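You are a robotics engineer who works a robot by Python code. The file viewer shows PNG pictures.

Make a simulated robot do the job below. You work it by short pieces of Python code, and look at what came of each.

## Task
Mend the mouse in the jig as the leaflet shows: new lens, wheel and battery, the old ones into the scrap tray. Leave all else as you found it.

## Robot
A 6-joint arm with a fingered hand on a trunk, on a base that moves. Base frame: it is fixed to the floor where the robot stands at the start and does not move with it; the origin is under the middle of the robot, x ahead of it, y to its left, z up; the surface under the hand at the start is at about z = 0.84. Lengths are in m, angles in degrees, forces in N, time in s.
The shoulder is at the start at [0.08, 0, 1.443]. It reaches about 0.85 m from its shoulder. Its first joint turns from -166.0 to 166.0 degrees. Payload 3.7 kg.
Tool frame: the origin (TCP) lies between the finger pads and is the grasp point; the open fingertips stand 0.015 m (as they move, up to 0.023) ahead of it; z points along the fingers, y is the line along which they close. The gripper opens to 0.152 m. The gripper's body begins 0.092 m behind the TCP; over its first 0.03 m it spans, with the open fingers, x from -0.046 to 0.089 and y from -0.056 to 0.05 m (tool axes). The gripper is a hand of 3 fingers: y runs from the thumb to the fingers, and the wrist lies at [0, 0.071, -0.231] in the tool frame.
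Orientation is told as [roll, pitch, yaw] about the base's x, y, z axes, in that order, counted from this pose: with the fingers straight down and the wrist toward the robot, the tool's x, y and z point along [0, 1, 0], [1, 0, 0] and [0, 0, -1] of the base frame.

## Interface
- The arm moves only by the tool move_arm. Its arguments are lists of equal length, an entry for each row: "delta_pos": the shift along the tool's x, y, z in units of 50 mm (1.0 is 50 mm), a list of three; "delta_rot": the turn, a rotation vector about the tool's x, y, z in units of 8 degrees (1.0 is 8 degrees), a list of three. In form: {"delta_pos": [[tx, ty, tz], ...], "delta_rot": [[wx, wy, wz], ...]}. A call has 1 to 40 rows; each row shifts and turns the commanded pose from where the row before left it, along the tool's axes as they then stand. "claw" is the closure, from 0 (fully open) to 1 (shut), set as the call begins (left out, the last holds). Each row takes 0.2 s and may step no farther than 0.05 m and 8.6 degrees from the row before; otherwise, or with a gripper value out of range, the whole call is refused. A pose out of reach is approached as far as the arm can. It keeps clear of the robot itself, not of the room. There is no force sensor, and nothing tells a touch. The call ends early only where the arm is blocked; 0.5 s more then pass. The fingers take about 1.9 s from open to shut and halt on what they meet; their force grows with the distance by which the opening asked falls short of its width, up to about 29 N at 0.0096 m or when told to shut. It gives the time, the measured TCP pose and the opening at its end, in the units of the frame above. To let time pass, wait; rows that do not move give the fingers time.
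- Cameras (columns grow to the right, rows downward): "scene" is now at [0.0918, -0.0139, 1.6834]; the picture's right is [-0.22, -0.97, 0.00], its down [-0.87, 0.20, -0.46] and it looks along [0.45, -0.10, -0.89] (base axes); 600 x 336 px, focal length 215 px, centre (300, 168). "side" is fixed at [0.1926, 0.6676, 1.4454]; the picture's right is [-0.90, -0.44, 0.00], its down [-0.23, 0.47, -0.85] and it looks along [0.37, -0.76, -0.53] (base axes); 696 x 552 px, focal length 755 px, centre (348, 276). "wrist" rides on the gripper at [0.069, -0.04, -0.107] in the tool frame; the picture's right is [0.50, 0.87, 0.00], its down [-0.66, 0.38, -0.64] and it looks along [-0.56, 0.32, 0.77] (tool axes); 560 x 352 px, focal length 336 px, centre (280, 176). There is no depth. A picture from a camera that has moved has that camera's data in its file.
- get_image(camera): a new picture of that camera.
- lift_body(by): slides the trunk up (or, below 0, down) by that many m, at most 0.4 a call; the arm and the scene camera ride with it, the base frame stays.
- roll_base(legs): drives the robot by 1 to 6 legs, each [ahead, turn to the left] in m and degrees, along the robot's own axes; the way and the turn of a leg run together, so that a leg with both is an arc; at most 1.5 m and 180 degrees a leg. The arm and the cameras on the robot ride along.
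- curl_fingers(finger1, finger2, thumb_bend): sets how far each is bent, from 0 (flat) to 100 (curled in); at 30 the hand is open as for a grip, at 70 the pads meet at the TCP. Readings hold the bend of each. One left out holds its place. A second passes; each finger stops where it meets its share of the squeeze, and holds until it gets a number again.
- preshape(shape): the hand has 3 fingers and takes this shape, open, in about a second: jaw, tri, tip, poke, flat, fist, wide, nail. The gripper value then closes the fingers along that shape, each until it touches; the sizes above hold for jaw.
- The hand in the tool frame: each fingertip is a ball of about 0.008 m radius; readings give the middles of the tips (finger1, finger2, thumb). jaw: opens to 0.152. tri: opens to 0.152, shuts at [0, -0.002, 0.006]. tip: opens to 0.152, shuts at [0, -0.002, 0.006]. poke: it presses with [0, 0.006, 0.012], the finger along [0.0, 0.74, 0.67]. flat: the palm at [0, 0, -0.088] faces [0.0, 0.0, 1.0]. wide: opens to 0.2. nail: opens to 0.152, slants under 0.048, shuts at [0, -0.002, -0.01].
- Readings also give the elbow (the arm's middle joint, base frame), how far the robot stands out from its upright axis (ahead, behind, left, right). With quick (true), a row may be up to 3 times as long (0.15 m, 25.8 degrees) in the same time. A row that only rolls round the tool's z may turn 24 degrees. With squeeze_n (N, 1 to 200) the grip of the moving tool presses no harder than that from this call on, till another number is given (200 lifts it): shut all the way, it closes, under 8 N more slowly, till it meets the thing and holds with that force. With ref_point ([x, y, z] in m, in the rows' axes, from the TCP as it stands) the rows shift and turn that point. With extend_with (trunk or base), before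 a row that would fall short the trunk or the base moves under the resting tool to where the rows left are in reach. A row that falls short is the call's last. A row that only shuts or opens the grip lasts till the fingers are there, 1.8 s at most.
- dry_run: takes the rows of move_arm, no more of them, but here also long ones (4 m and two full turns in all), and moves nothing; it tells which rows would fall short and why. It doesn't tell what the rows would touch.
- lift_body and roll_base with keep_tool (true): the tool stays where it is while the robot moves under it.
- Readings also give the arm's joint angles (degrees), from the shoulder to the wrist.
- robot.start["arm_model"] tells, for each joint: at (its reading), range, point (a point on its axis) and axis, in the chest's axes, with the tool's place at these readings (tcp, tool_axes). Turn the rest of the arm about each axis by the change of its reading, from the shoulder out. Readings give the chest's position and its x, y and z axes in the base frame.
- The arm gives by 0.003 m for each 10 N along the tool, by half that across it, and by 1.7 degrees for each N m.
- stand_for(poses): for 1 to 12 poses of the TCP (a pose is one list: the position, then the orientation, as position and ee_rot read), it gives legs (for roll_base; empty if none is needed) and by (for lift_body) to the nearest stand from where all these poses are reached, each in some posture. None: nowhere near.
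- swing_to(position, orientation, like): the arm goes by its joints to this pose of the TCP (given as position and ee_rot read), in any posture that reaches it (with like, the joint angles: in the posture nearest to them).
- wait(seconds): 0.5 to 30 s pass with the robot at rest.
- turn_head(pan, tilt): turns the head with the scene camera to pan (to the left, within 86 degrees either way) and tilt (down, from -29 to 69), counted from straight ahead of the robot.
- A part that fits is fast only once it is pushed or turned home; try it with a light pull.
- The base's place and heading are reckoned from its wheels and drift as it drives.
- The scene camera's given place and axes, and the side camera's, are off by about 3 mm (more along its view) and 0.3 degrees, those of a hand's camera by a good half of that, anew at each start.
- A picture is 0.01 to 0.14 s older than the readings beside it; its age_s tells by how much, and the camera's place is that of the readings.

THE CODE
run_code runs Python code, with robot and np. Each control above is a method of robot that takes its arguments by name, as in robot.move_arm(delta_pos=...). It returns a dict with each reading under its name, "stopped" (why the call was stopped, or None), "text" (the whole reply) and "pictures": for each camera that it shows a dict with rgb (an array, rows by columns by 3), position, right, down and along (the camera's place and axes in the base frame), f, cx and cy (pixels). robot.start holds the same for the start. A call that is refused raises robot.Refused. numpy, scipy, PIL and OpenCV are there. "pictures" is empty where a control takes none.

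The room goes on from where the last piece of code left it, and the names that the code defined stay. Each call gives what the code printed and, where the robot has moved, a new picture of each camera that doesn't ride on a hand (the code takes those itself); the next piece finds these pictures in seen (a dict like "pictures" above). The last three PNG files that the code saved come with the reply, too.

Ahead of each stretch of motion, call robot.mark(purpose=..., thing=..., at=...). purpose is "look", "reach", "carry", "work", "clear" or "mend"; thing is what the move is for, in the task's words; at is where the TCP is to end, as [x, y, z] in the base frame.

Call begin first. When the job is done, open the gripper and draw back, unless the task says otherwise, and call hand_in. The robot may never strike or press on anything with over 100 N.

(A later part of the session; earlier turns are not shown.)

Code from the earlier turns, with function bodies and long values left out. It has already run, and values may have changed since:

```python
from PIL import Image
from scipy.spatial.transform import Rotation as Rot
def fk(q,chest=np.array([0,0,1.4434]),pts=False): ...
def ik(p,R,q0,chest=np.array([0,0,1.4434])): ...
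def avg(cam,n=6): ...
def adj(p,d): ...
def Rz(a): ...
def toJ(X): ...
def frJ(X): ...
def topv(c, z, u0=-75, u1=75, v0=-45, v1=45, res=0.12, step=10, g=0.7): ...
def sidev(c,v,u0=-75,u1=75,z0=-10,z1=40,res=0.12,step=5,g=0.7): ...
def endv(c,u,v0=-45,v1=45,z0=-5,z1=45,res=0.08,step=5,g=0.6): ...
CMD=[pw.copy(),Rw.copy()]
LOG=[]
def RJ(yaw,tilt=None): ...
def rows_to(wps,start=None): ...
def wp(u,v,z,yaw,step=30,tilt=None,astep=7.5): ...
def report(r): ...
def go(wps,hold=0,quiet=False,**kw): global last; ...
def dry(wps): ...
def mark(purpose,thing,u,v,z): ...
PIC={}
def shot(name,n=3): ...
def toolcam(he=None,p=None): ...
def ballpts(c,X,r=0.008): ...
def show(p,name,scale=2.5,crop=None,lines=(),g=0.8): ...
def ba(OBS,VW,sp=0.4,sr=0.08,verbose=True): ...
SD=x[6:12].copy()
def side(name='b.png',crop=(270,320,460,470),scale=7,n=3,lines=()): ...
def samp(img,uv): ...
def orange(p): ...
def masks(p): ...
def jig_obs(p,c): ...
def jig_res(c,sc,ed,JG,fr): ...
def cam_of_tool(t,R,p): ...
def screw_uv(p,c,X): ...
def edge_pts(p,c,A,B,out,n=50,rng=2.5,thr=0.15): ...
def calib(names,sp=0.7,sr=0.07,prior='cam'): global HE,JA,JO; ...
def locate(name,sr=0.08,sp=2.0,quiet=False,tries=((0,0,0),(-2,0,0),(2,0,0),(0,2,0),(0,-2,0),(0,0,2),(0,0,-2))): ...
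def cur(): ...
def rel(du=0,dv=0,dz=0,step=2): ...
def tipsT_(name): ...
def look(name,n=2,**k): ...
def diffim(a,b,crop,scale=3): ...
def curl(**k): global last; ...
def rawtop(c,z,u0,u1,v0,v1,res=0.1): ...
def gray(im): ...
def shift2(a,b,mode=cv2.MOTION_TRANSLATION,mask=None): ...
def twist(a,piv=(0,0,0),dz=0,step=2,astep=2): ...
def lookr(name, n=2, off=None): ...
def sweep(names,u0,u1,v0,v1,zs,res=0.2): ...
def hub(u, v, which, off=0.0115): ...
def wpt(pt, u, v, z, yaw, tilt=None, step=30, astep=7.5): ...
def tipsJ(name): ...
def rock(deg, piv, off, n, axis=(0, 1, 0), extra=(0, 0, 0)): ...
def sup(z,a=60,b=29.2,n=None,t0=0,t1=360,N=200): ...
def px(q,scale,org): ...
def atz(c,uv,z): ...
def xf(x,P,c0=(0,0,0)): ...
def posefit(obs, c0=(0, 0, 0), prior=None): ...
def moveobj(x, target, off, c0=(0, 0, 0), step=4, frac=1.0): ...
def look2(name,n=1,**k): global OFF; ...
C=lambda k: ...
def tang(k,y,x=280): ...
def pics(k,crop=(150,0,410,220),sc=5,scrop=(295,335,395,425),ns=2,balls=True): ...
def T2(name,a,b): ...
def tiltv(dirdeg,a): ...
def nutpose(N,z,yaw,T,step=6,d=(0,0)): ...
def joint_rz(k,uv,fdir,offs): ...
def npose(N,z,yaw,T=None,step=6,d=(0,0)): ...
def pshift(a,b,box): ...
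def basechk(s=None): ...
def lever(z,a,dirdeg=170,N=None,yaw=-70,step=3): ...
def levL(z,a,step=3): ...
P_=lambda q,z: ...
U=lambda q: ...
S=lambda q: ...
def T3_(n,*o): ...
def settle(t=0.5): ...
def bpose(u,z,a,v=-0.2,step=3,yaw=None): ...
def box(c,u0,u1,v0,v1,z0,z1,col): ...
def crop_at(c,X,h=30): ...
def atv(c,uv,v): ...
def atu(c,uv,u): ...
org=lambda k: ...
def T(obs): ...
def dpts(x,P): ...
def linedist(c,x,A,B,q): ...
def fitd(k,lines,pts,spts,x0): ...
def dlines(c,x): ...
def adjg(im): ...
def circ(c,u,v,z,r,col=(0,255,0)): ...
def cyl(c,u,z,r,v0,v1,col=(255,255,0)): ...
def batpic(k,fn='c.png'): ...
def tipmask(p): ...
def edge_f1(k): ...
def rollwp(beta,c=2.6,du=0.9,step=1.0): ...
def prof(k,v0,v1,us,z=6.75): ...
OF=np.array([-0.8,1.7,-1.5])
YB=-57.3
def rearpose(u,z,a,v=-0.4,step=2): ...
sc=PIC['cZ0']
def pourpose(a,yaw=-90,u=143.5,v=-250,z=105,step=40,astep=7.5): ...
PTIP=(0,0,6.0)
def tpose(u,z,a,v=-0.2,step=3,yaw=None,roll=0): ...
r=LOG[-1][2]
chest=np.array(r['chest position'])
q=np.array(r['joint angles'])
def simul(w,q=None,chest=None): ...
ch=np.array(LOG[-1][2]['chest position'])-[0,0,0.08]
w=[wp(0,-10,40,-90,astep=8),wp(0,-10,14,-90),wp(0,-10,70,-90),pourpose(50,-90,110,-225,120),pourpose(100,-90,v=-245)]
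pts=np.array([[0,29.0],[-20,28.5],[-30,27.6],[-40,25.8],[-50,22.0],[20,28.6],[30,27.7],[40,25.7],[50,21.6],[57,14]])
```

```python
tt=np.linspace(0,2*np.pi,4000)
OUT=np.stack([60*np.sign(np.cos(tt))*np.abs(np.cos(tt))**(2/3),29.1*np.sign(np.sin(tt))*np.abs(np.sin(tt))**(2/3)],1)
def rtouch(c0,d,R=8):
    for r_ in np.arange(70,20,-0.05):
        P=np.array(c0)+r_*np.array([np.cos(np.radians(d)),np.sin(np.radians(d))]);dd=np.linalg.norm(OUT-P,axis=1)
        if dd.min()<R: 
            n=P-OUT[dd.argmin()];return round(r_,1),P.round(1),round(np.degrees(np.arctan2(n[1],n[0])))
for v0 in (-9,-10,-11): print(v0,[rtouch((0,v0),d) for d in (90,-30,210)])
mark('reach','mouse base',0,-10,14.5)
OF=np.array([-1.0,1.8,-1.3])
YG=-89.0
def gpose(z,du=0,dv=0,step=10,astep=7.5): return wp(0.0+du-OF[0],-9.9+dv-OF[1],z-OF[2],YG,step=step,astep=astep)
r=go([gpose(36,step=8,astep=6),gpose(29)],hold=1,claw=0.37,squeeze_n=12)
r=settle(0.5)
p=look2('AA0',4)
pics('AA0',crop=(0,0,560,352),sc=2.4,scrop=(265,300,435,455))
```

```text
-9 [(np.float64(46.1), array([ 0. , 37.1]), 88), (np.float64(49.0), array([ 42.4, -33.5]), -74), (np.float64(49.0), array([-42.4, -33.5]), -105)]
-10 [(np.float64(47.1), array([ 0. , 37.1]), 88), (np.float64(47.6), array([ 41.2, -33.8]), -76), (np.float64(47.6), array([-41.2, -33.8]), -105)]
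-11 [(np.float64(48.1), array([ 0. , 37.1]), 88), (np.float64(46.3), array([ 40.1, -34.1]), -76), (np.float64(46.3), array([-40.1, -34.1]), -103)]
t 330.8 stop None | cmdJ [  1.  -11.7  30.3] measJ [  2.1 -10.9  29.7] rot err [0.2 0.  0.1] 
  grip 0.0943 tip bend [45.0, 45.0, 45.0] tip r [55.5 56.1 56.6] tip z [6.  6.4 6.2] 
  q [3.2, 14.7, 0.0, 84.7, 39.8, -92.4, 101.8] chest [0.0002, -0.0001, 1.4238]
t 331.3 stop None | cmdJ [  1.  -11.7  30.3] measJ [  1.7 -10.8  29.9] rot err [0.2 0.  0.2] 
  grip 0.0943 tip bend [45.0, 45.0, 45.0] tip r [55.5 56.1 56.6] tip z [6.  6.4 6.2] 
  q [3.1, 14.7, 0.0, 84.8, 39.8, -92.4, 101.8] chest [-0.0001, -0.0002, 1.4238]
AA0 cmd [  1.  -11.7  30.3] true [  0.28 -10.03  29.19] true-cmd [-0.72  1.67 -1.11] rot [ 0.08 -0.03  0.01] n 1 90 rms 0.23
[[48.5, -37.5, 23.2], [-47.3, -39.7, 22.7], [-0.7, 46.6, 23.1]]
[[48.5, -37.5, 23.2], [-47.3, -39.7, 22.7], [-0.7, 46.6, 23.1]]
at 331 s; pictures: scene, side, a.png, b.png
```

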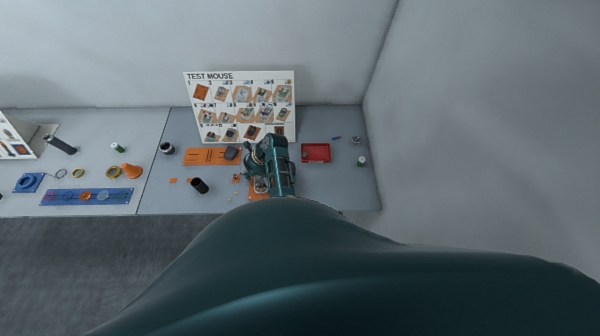

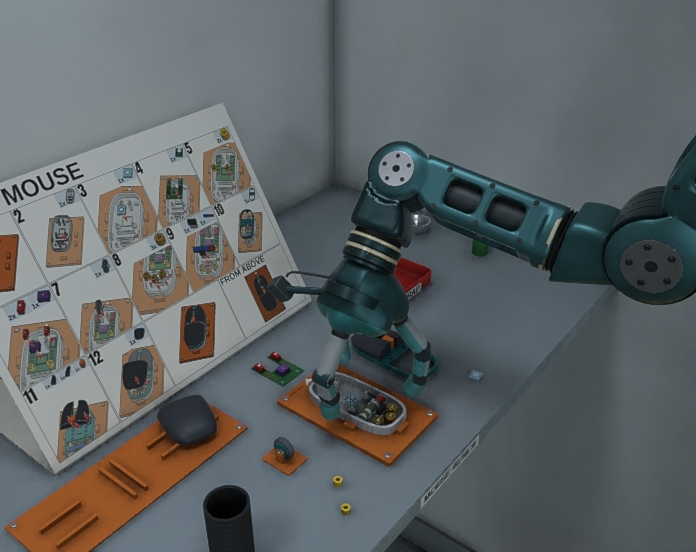

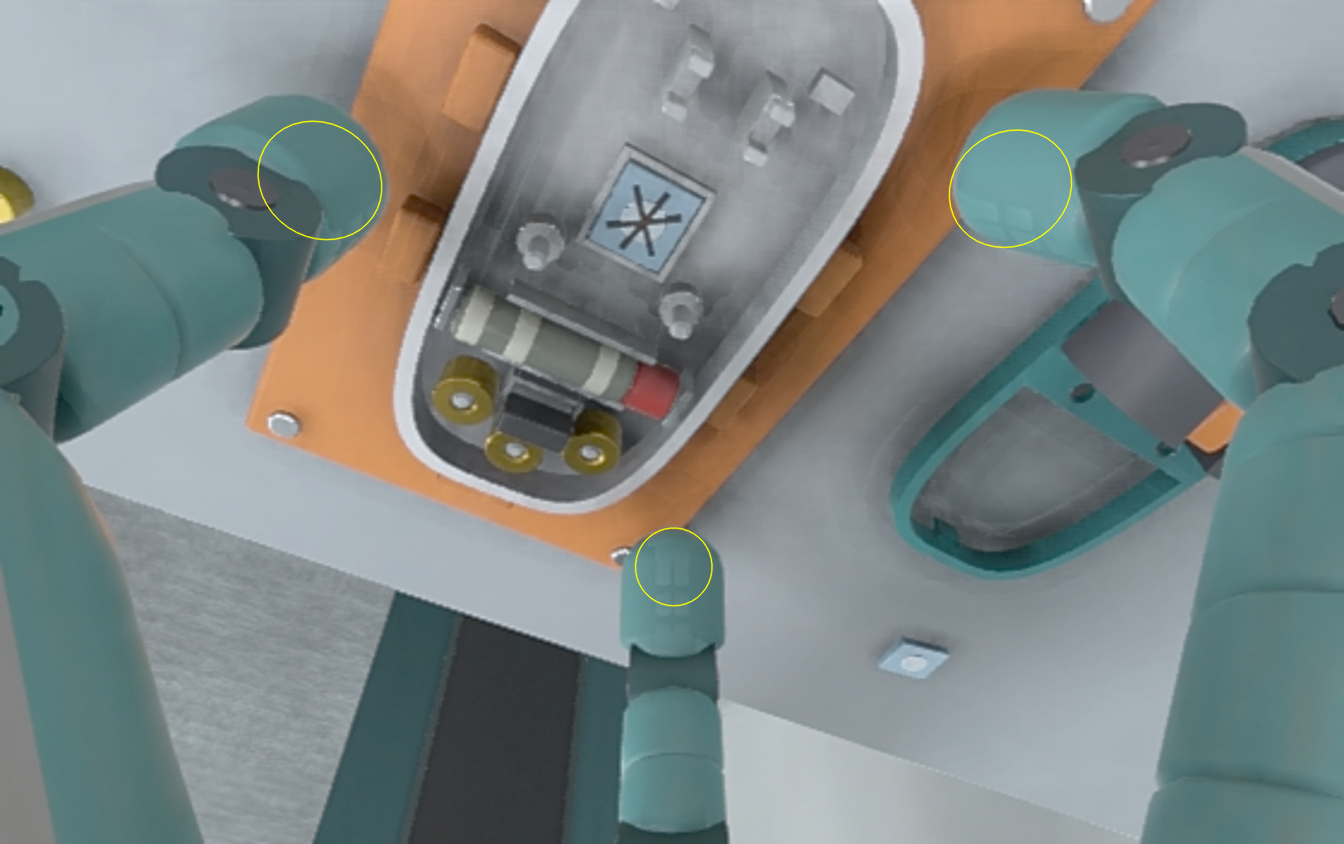

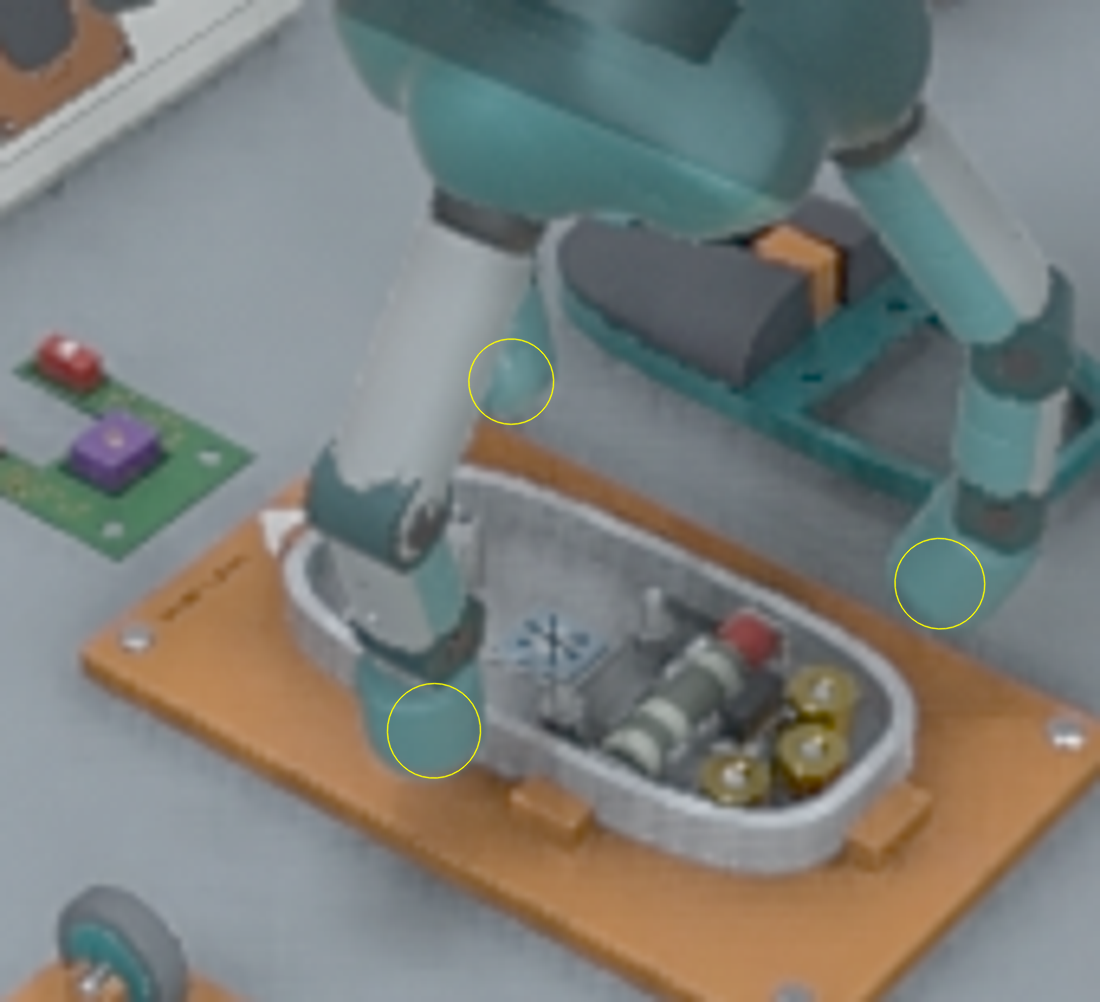

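```python
OF=np.array([-0.75,1.7,-1.3])
r=go([gpose(14.2,step=6)],hold=1)
p=look2('AA1',2)
r=go([gpose(14.2)],hold=3,claw=0.62,squeeze_n=12)
p=look2('AA2',4)
mark('carry','mouse base',0,-10,24)
r=go([gpose(17.5,step=2),gpose(24,step=4)],hold=0)
p=look2('AA3',4)
pics('AA3',crop=(0,0,560,352),sc=2.4,scrop=(265,300,435,455))
a=show(PIC['AA2'],None,3,(120,0,420,260),(),0.6);b=show(PIC['AA3'],None,3,(120,0,420,260),(),0.6)
Image.fromarray(np.hstack([a,b])).resize((1500,650)).save('c.png')
```

```text
t 332.2 stop None | cmdJ [  0.8 -11.6  15.5] measJ [  2.5 -10.8  16.3] rot err [0.2 0.1 0.2] 
  grip 0.0943 tip bend [45.0, 45.0, 45.0] tip r [55.5 56.1 56.6] tip z [6.  6.4 6.2] 
  q [3.1, 14.7, 0.0, 81.3, 39.8, -89.8, 99.6] chest [-0.0002, -0.0002, 1.4238]
AA1 cmd [  0.8 -11.6  15.5] true [  0.5  -10.03  13.5 ] true-cmd [-0.25  1.57 -2.  ] rot [0.07 0.02 0.02] n 0 89 rms 0.33
[[48.7, -37.5, 7.4], [-47.1, -39.7, 7.1], [-0.5, 46.6, 7.4]]
[[48.7, -37.5, 7.4], [-47.1, -39.7, 7.1], [-0.5, 46.6, 7.4]]
t 334.1 stop None | cmdJ [  0.7 -11.6  15.5] measJ [  2.2 -10.5  14.7] rot err [0.1 0.  0.2] 
  grip 0.0725 tip bend [52.0, 53.0, 50.0] tip r [42.7 42.  45.9] tip z [6.1 5.2 6.1] 
  q [3.2, 14.7, 0.0, 81.4, 39.7, -89.9, 99.5] chest [0.0001, -0.0014, 1.4227]
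AA2 cmd [  0.7 -11.6  15.5] true [  0.98 -11.31  13.81] true-cmd [ 0.23  0.29 -1.69] rot [ 0.05 -0.02 -0.  ] n 0 83 rms 0.23
[[38.3, -32.0, 7.7], [-34.7, -33.3, 8.6], [-0.4, 34.6, 7.8]]
[[38.3, -32.0, 7.7], [-34.7, -33.3, 8.6], [-0.4, 34.6, 7.8]]
t 335.4 stop None | cmdJ [  0.7 -11.6  25.3] measJ [ 0.6 -8.8 23.8] rot err [ 0.2 -0.1  0.2] 
  grip 0.0725 tip bend [52.0, 53.0, 50.0] tip r [42.7 40.4 46.7] tip z [6.1 5.3 5.9] 
  q [2.9, 14.7, 0.0, 83.5, 39.8, -91.3, 101.0] chest [-0.0004, 0.0006, 1.4227]
AA3 cmd [  0.7 -11.6  25.3] true [ 0.31 -8.34 23.25] true-cmd [-0.44  3.26 -2.05] rot [ 0.05 -0.05  0.04] n 1 55 rms 0.41
[[37.7, -29.0, 17.2], [-34.5, -28.9, 17.9], [-0.2, 38.4, 17.4]]
[[37.7, -29.0, 17.2], [-34.5, -28.9, 17.9], [-0.2, 38.4, 17.4]]
at 335 s; pictures: scene, side, a.png, b.png, c.png
```

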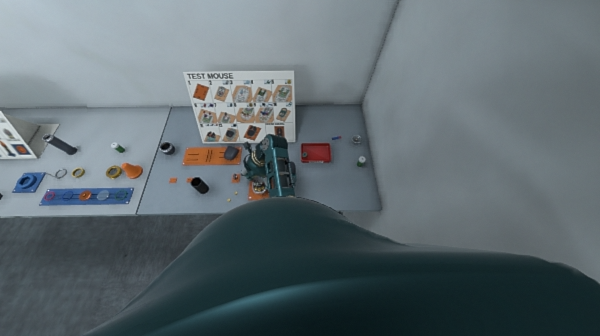

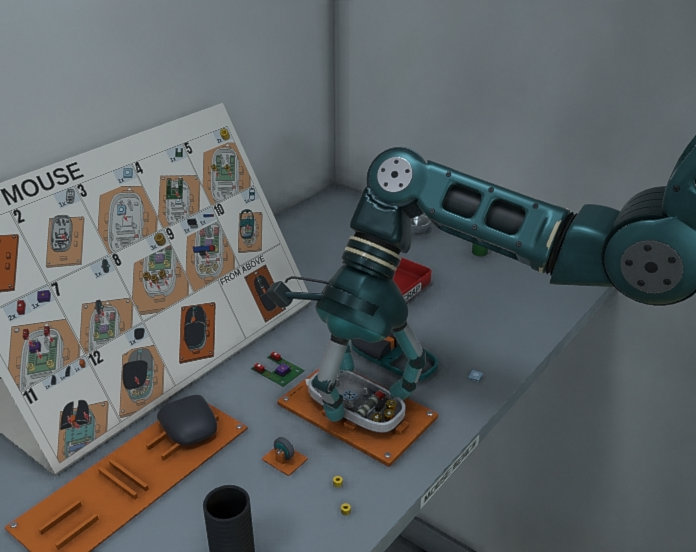

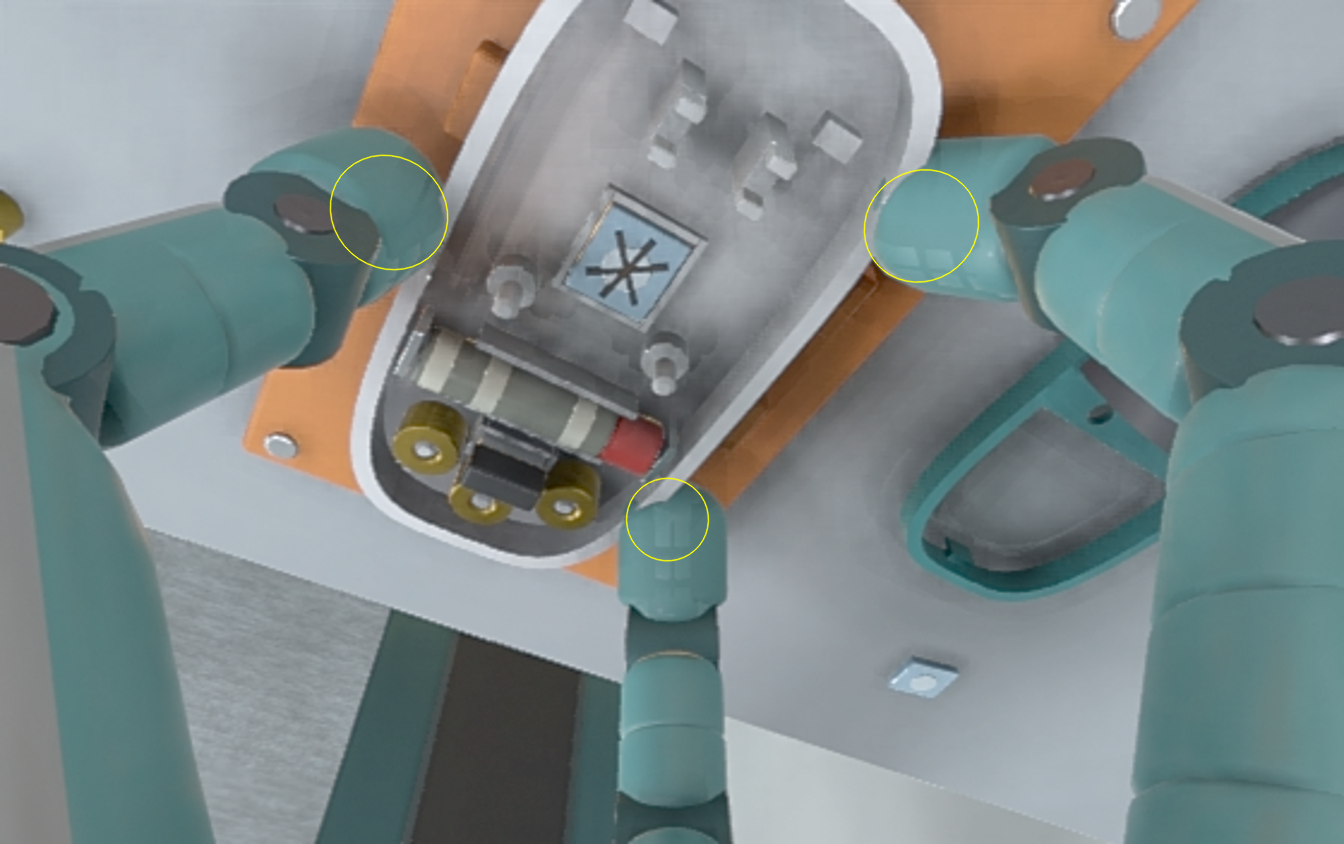

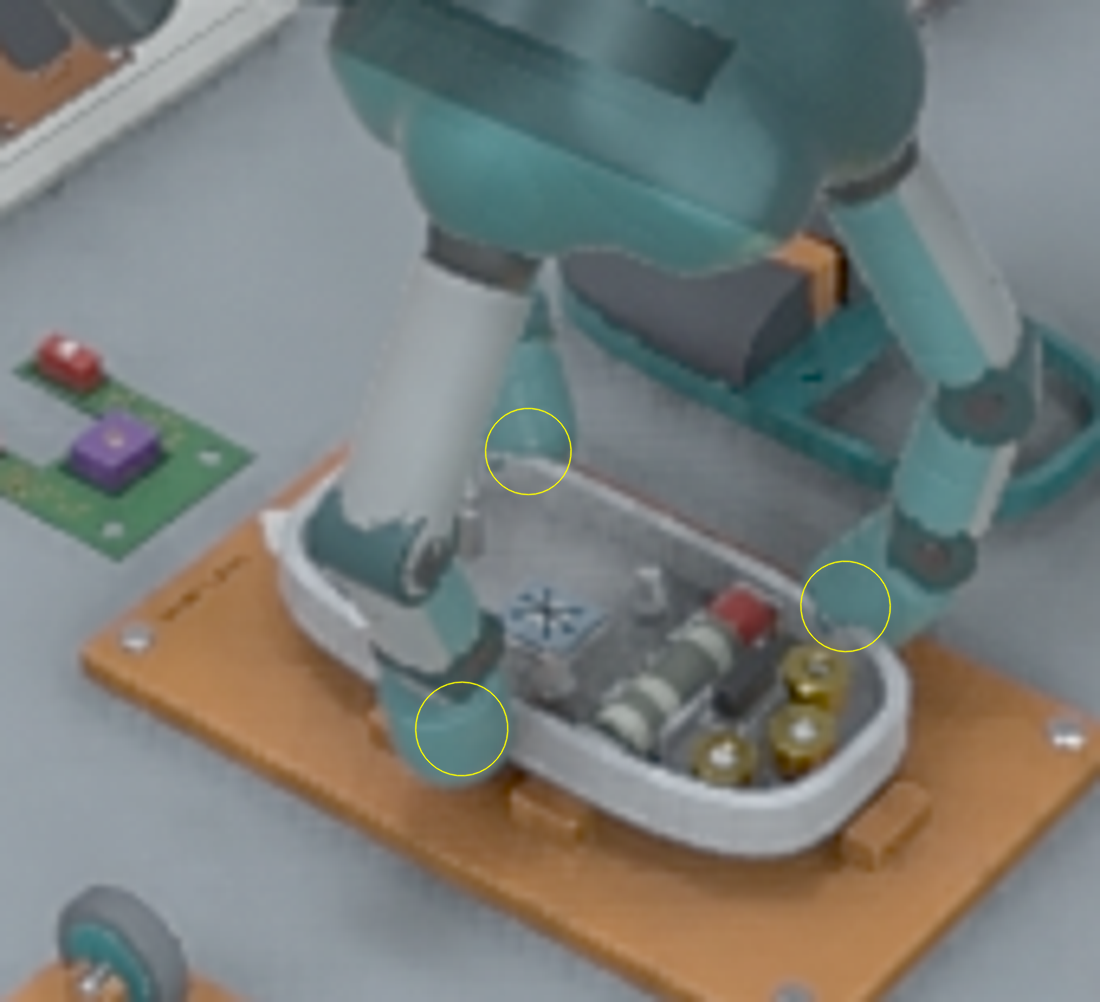

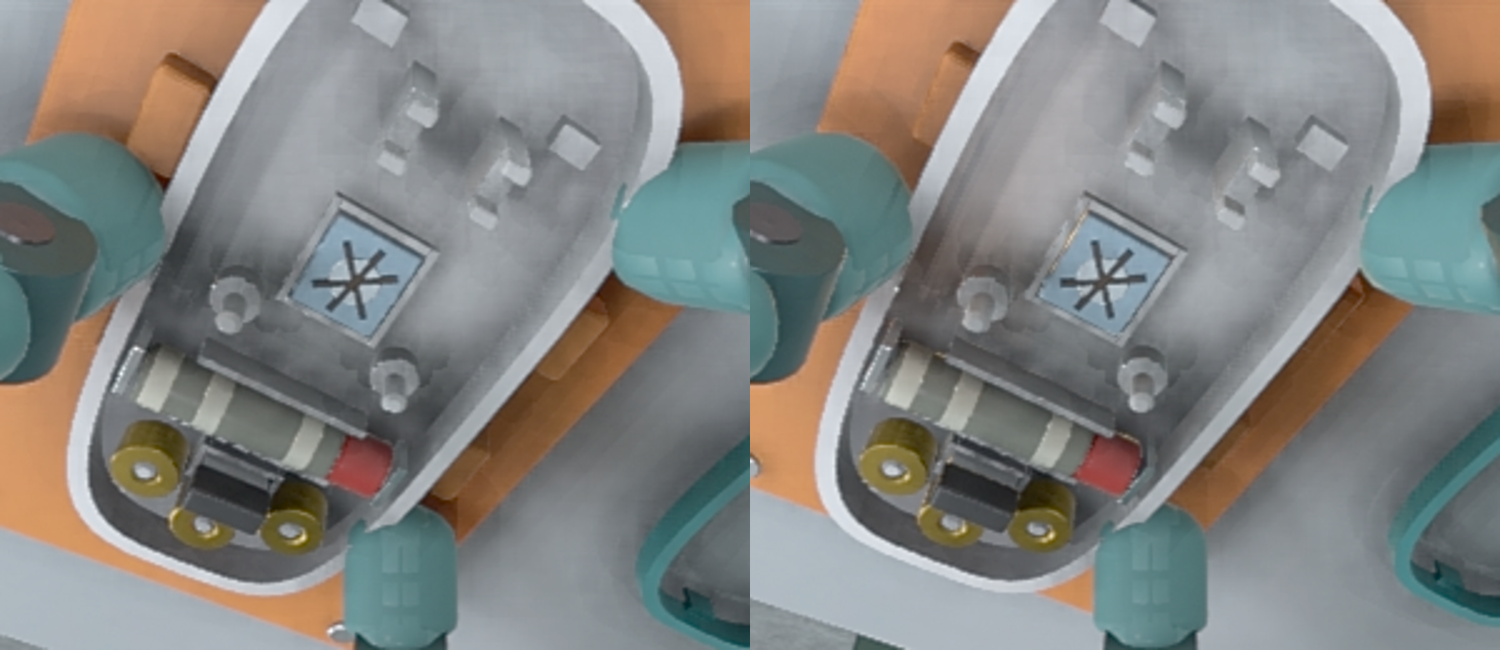

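```python
def pourpose(a,u=142,v=-248,z=105,step=35,astep=6): return wp(u,v,z,YG,step=step,tilt=np.array([0,-a,0.]),astep=astep)
mark('carry','old battery and old lens',142,-248,105)
w=[gpose(60,step=20),pourpose(8,15,-40,100),pourpose(55,135,-246,168)]
dry(w)
r=go(w)
z0=r['chest position'][2]
r=robot.lift_body(by=-0.06);CMD[0]=CMD[0]+np.array([0,0,-0.06])
LOG.append((CMD[0].copy(),CMD[1].copy(),{a:v for a,v in r.items() if a!='pictures'}));report(r)
p=lookr('AA4',3)
show(p,'a.png',2.4,None,(),0.7)
s=adj(avg('side',3),SD);PIC['sAA4']=s
show(s,'b.png',4,(320,130,600,360),(),0.7)
```

```text
12 rows: every row is in reach
fingertips at the last pose, as now bent (base frame): [[0.581, -0.232, 1.044], [0.541, -0.224, 0.985], [0.574, -0.162, 1.012]]
t 338.5 stop None | cmdJ [ 135. -246.  168.] measJ [ 134.8 -244.9  164.6] rot err [ 0.3 -0.1 -0.1] 
  grip 0.0725 tip bend [53.0, 53.0, 50.0] tip r [42.2 41.2 46.7] tip z [5.2 4.3 5.9] 
  q [40.4, 12.7, 0.0, 95.9, 60.1, -85.3, 47.3] chest [-0.0003, 0.0004, 1.4227]
t 339.8 stop None | cmdJ [ 135. -246.  108.] measJ [ 135.1 -244.8  106.2] rot err [ 0.2 -0.1 -0.4] 
  grip 0.0725 tip bend [52.0, 53.0, 50.0] tip r [41.4 41.9 46.7] tip z [5.9 4.7 5.9] 
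  q [40.4, 12.7, 0.0, 96.3, 60.0, -85.2, 47.7] chest [-0.0011, -0.0004, 1.3632]
AA4 cam TCP [ 134.2 -243.8  106.5] read [ 135.1 -244.8  106.2] cmd [ 135. -246.  108.]
at 340 s; pictures: scene, side, a.png, b.png
```

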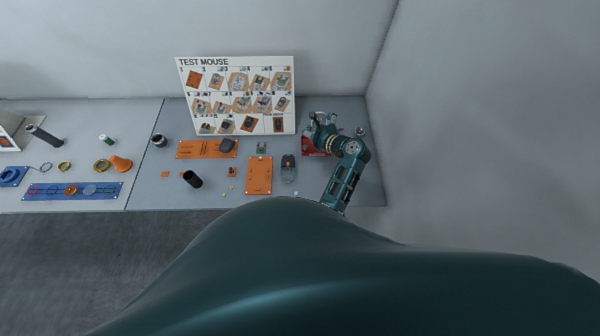

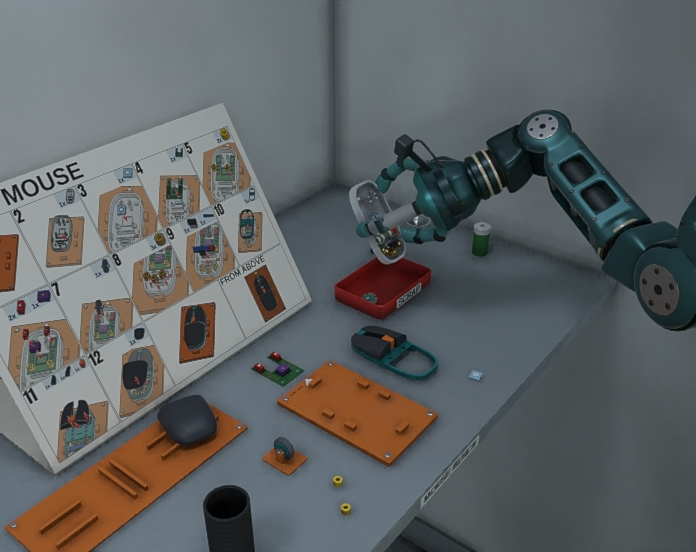

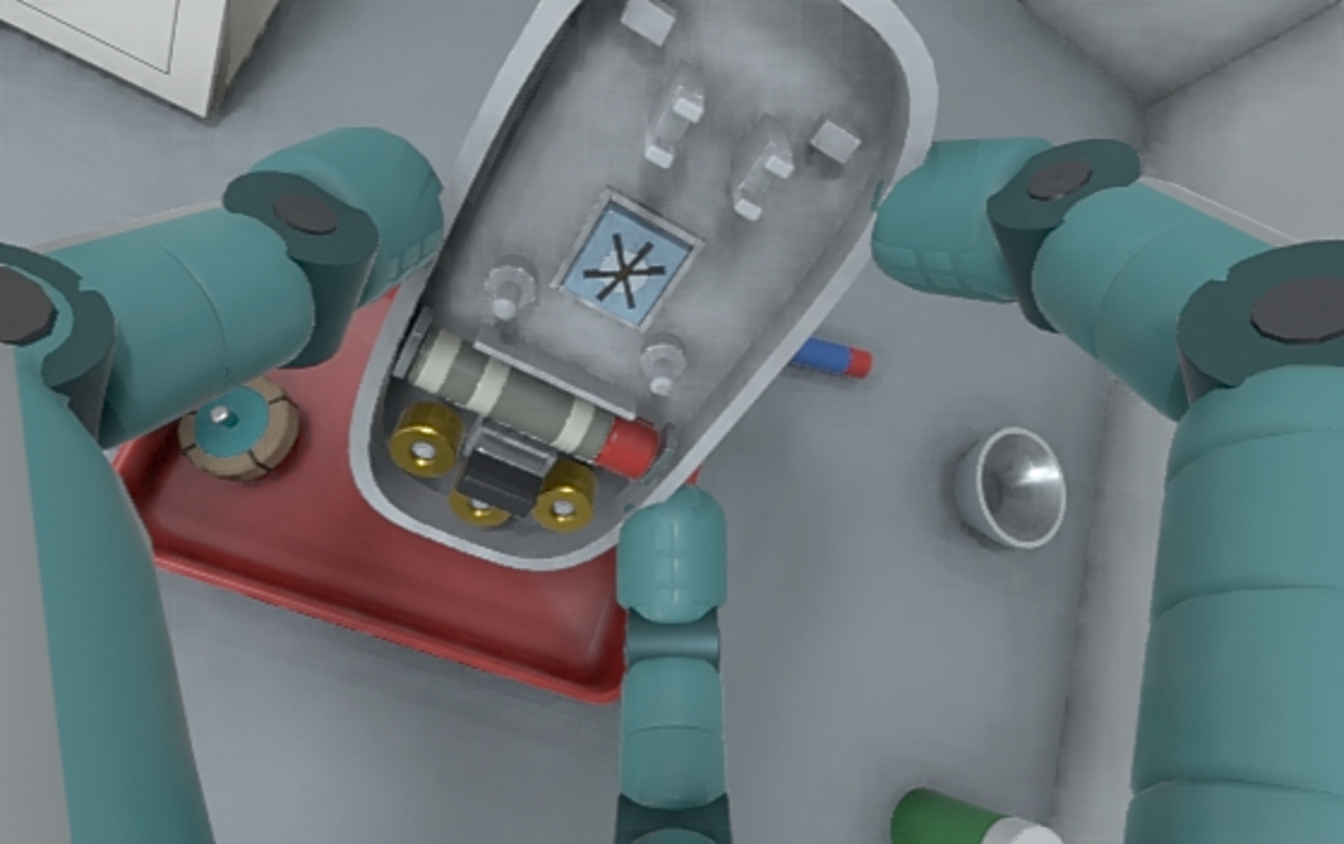

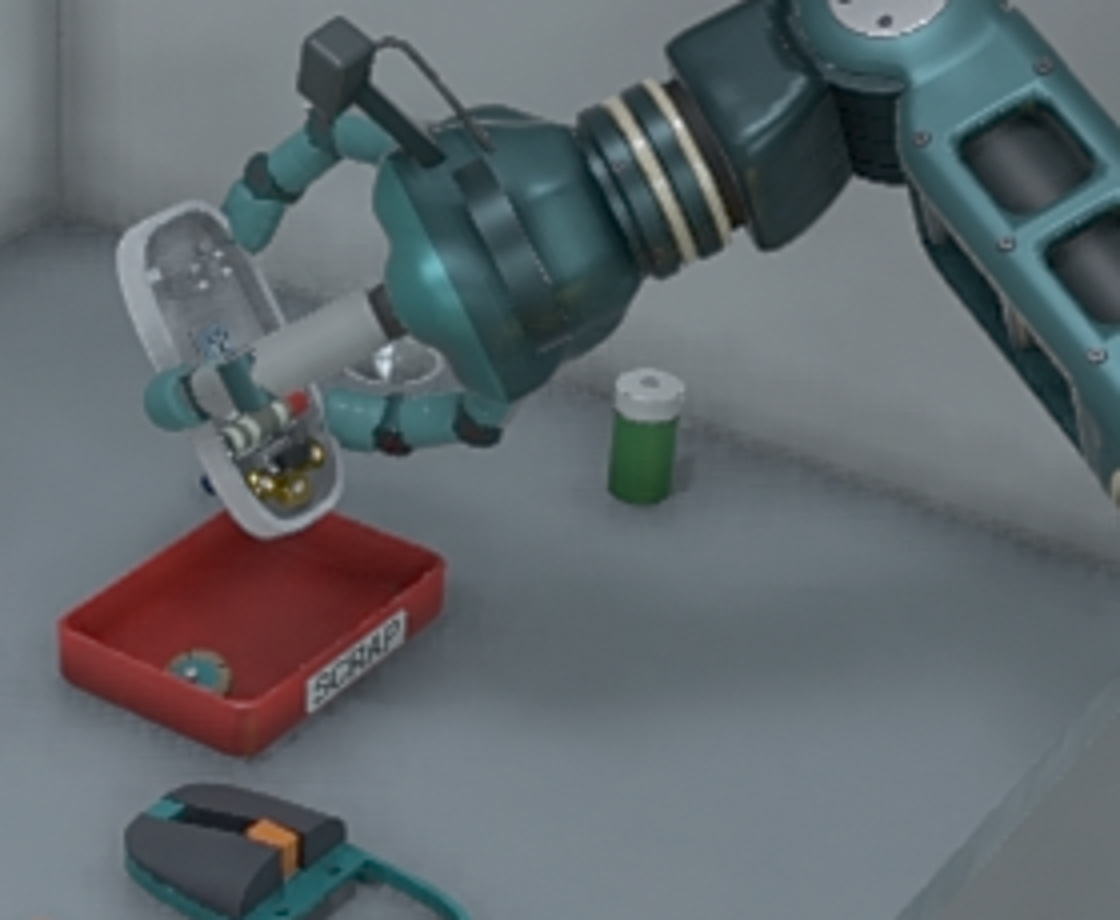

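```python
s=PIC['sAA4']
for nm,q in [('NL',(245,712)),('FL',(60,622)),('NR',(445,560))]: print(nm,atz(s,px(q,4,(320,130)),15).round(0))
c=C('AA4')
for nm,q in [('NR',(615,700)),('near edge',(160,565)),('left edge',(115,460))]: print(nm,atz(c,px(q,2.4,(0,0)),15).round(0))
mark('work','old battery and old lens',143,-247,94)
w=[pourpose(76,143,-247,97,astep=5.5),pourpose(82,143,-247,95,astep=2)]
dry(w)
r=go(w)
p=lookr('AA5',2)
show(p,'a.png',4,(120,20,420,280),(),0.7)
s=adj(avg('side',2),SD);PIC['sAA5']=s
show(s,'b.png',4,(320,130,600,360),(),0.7)
```

```text
NL [  84. -165.   15.]
FL [ 169. -170.   15.]
NR [  84. -292.   15.]
NR [  82. -290.   15.]
near edge [  81. -181.   15.]
left edge [  98. -164.   15.]
7 rows: every row is in reach
fingertips at the last pose, as now bent (base frame): [[0.574, -0.232, 0.978], [0.563, -0.231, 0.907], [0.582, -0.165, 0.941]]
t 341.7 stop None | cmdJ [ 143. -247.   95.] measJ [ 142.7 -247.6   93.1] rot err [ 0.2 -0.2 -0.4] 
  grip 0.0725 tip bend [52.0, 53.0, 50.0] tip r [41.4 41.9 46.7] tip z [5.9 4.7 5.9] 
  q [43.0, 8.0, 0.0, 77.7, 84.6, -71.1, 2.0] chest [-0.0012, -0.0005, 1.3633]
AA5 cam TCP [ 142.6 -246.    91.8] read [ 142.7 -247.6   93.1] cmd [ 143. -247.   95.]
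at 342 s; pictures: scene, side, a.png, b.png
```

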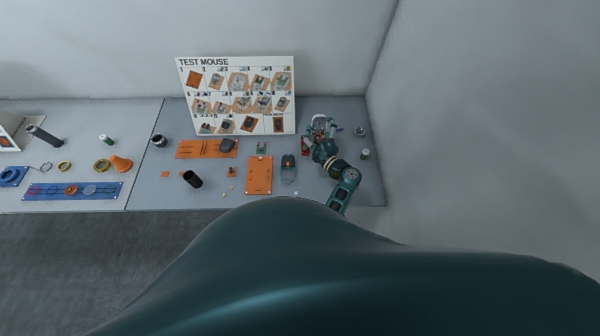

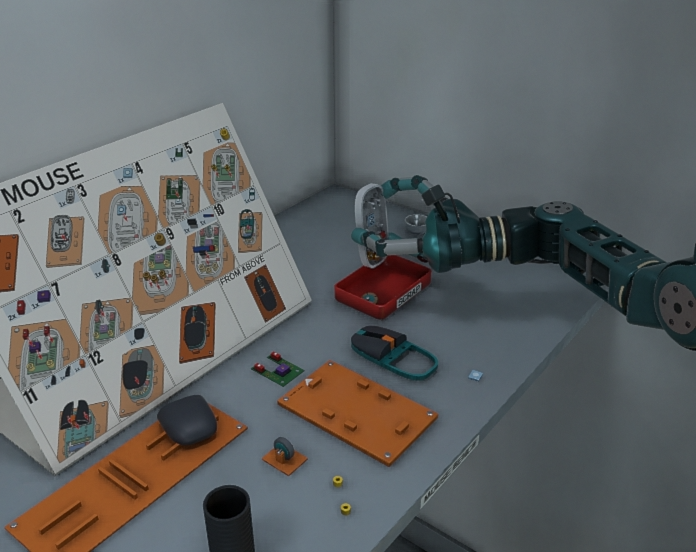

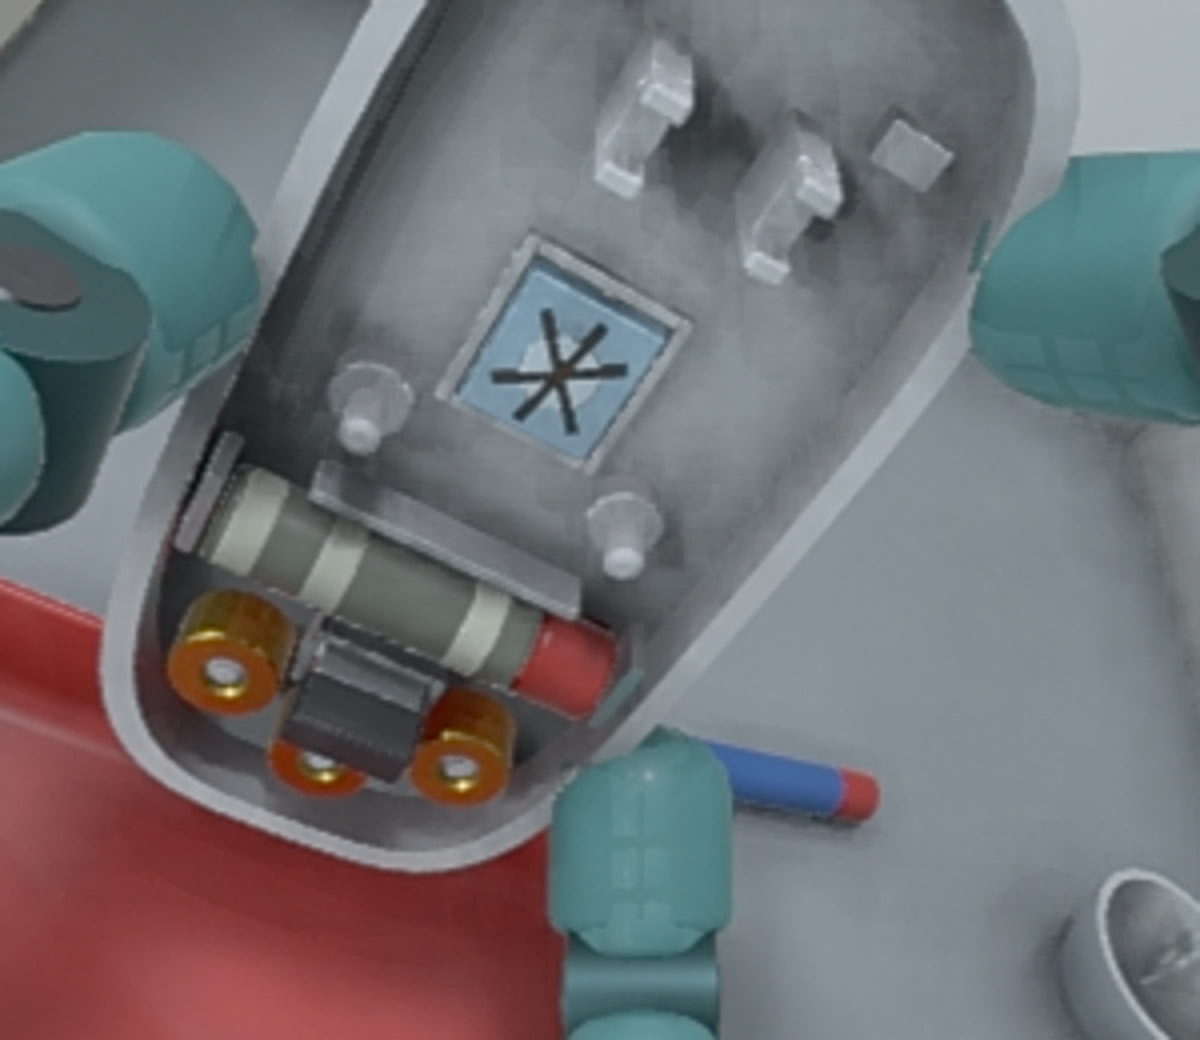

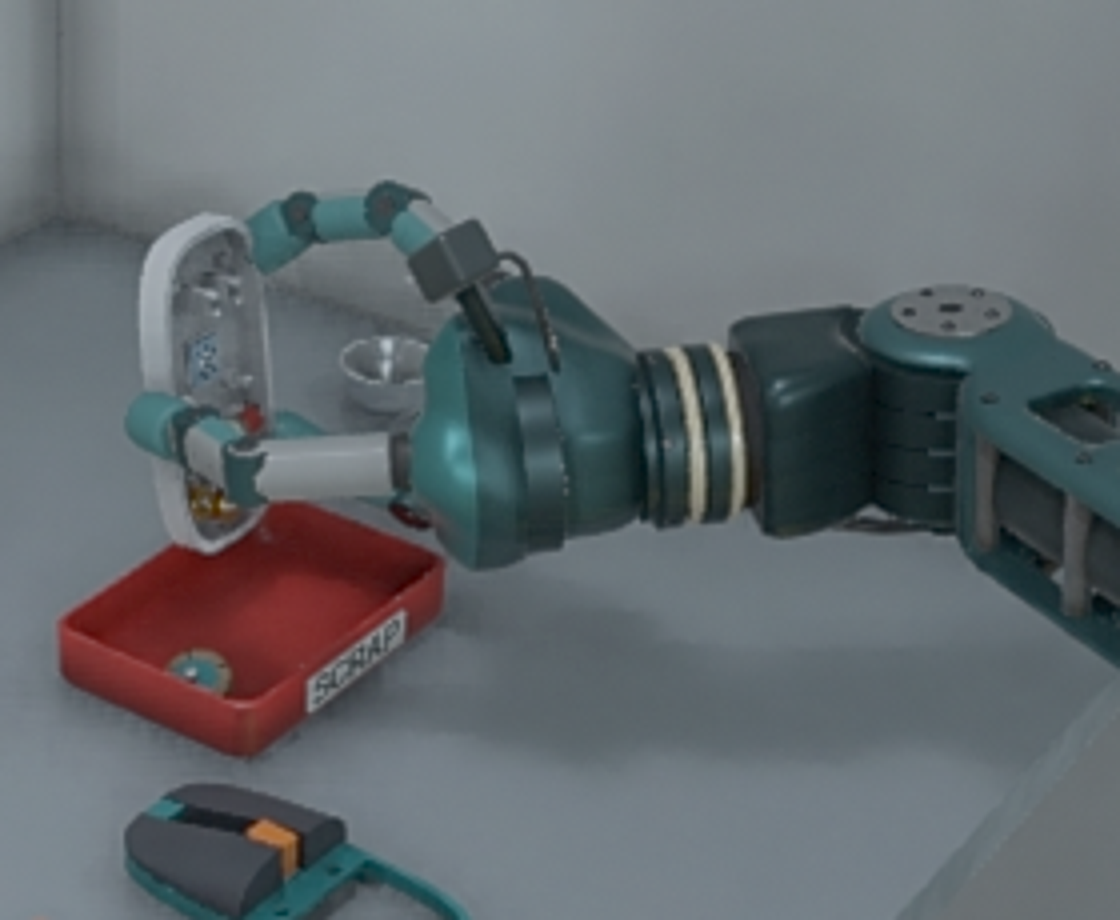

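```python
def pourlook(k):
    p=lookr(k,1)
    show(p,'a.png',4,(120,20,420,340),(),0.7)
    s=adj(avg('side',1),SD);PIC['s'+k]=s
    show(s,'b.png',6,(320,160,480,330),(),0.7)
r=go([pourpose(90,144,-246,95,astep=1.6)])
pourlook('AA6')
```

```text
t 343.2 stop None | cmdJ [ 144. -246.   95.] measJ [ 143.6 -245.6   93.6] rot err [-0.  -0.1 -0.1] 
  grip 0.0725 tip bend [52.0, 53.0, 50.0] tip r [41.4 41.4 46.7] tip z [5.9 5.5 5.9] 
  q [43.0, 9.3, 0.0, 69.0, 93.5, -71.4, -13.1] chest [-0.0012, -0.0004, 1.3633]
AA6 cam TCP [ 142.5 -245.1   93.8] read [ 143.6 -245.6   93.6] cmd [ 144. -246.   95.]
at 343 s; pictures: scene, side, a.png, b.png
```

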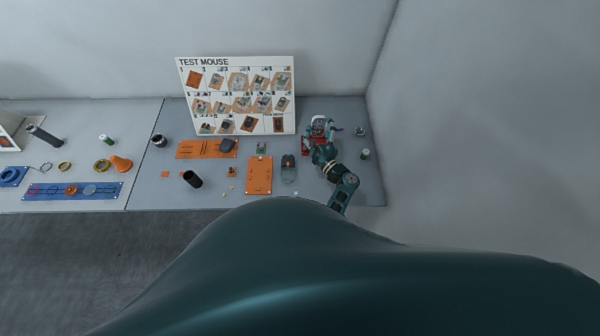

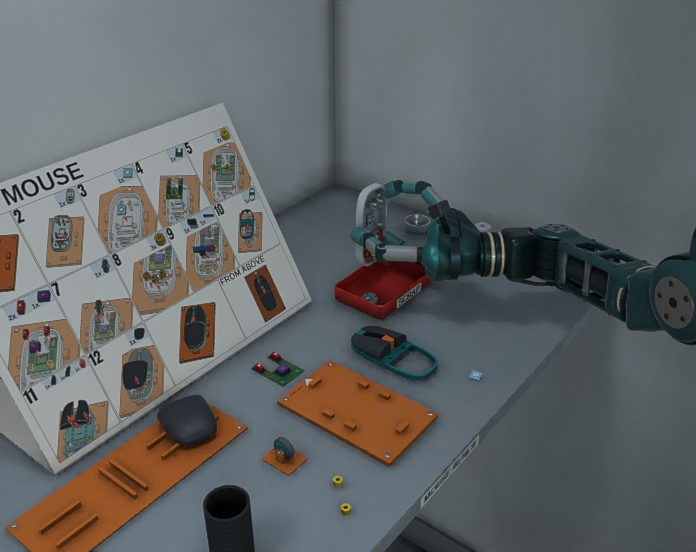

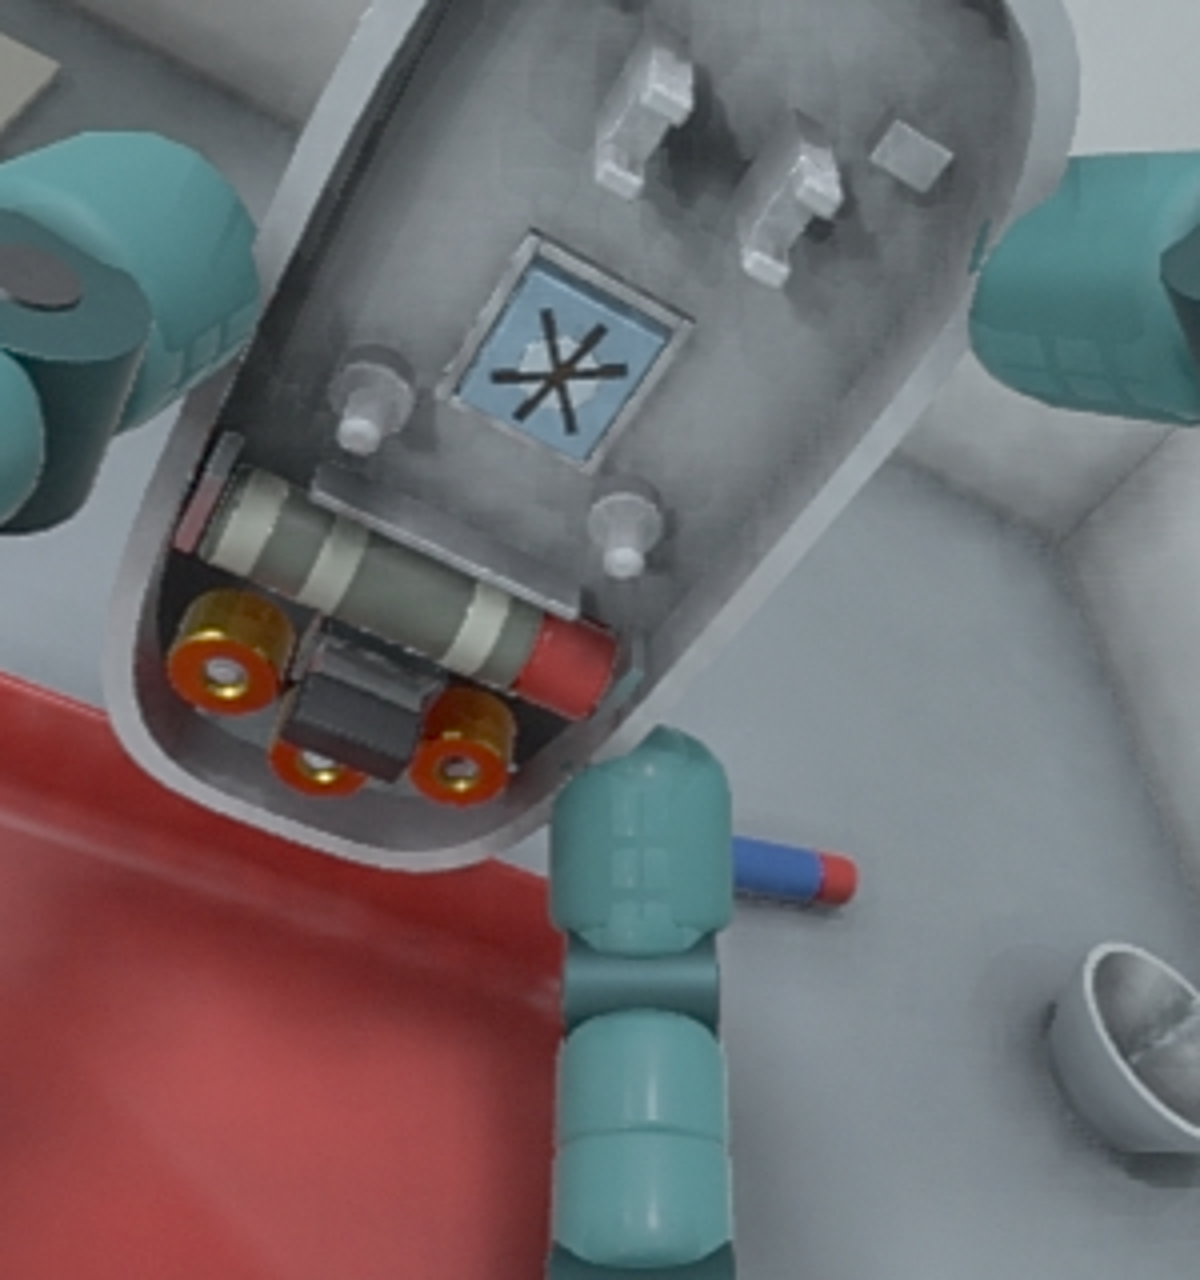

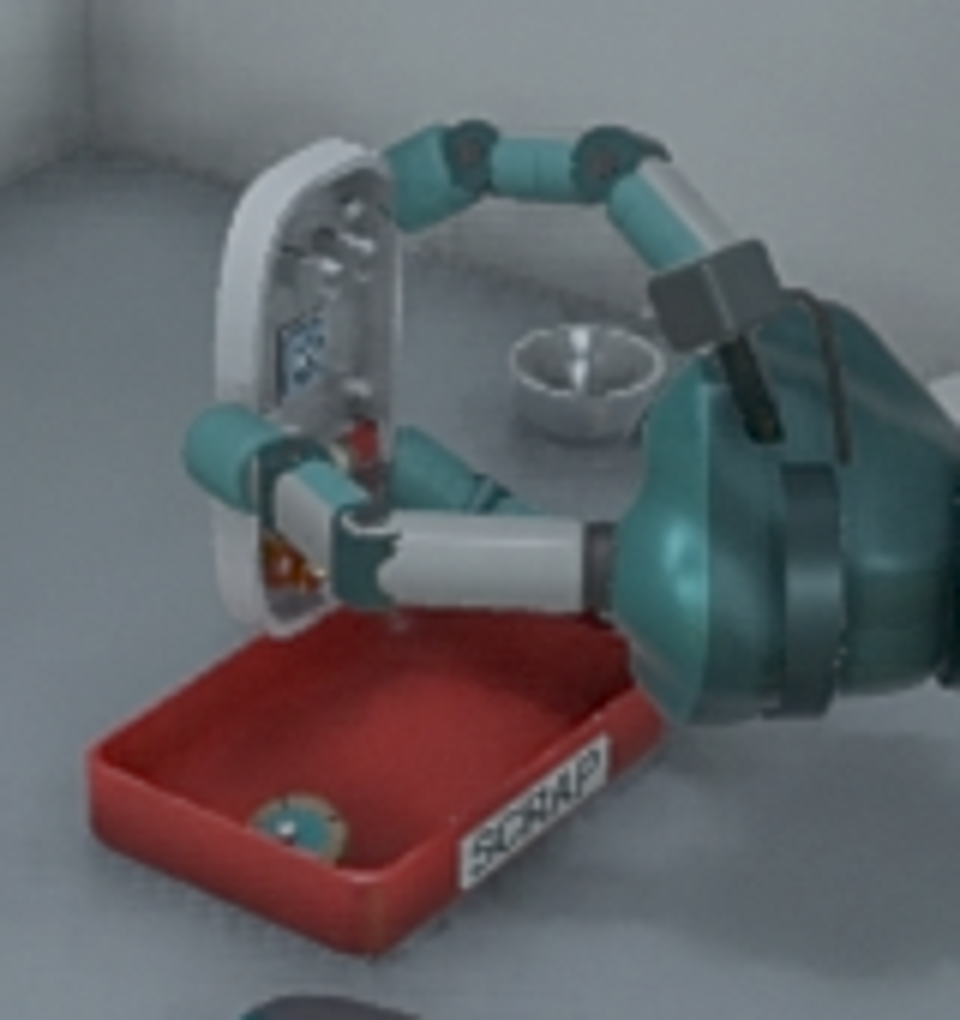

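```python
r=go([pourpose(94,145,-246,96,astep=1.0)],hold=1)
pourlook('AA7')
```

```text
t 344.7 stop None | cmdJ [ 145. -246.   96.] measJ [ 144.4 -244.9   93.2] rot err [-0.  -0.1 -0.2] 
  grip 0.0725 tip bend [52.0, 53.0, 50.0] tip r [41.4 41.4 46.7] tip z [5.9 5.5 5.9] 
  q [42.8, 10.7, 0.0, 63.4, 97.9, -72.5, -20.9] chest [-0.0012, -0.0004, 1.3633]
AA7 cam TCP [ 143.8 -245.3   93. ] read [ 144.4 -244.9   93.2] cmd [ 145. -246.   96.]
at 345 s; pictures: scene, side, a.png, b.png
```

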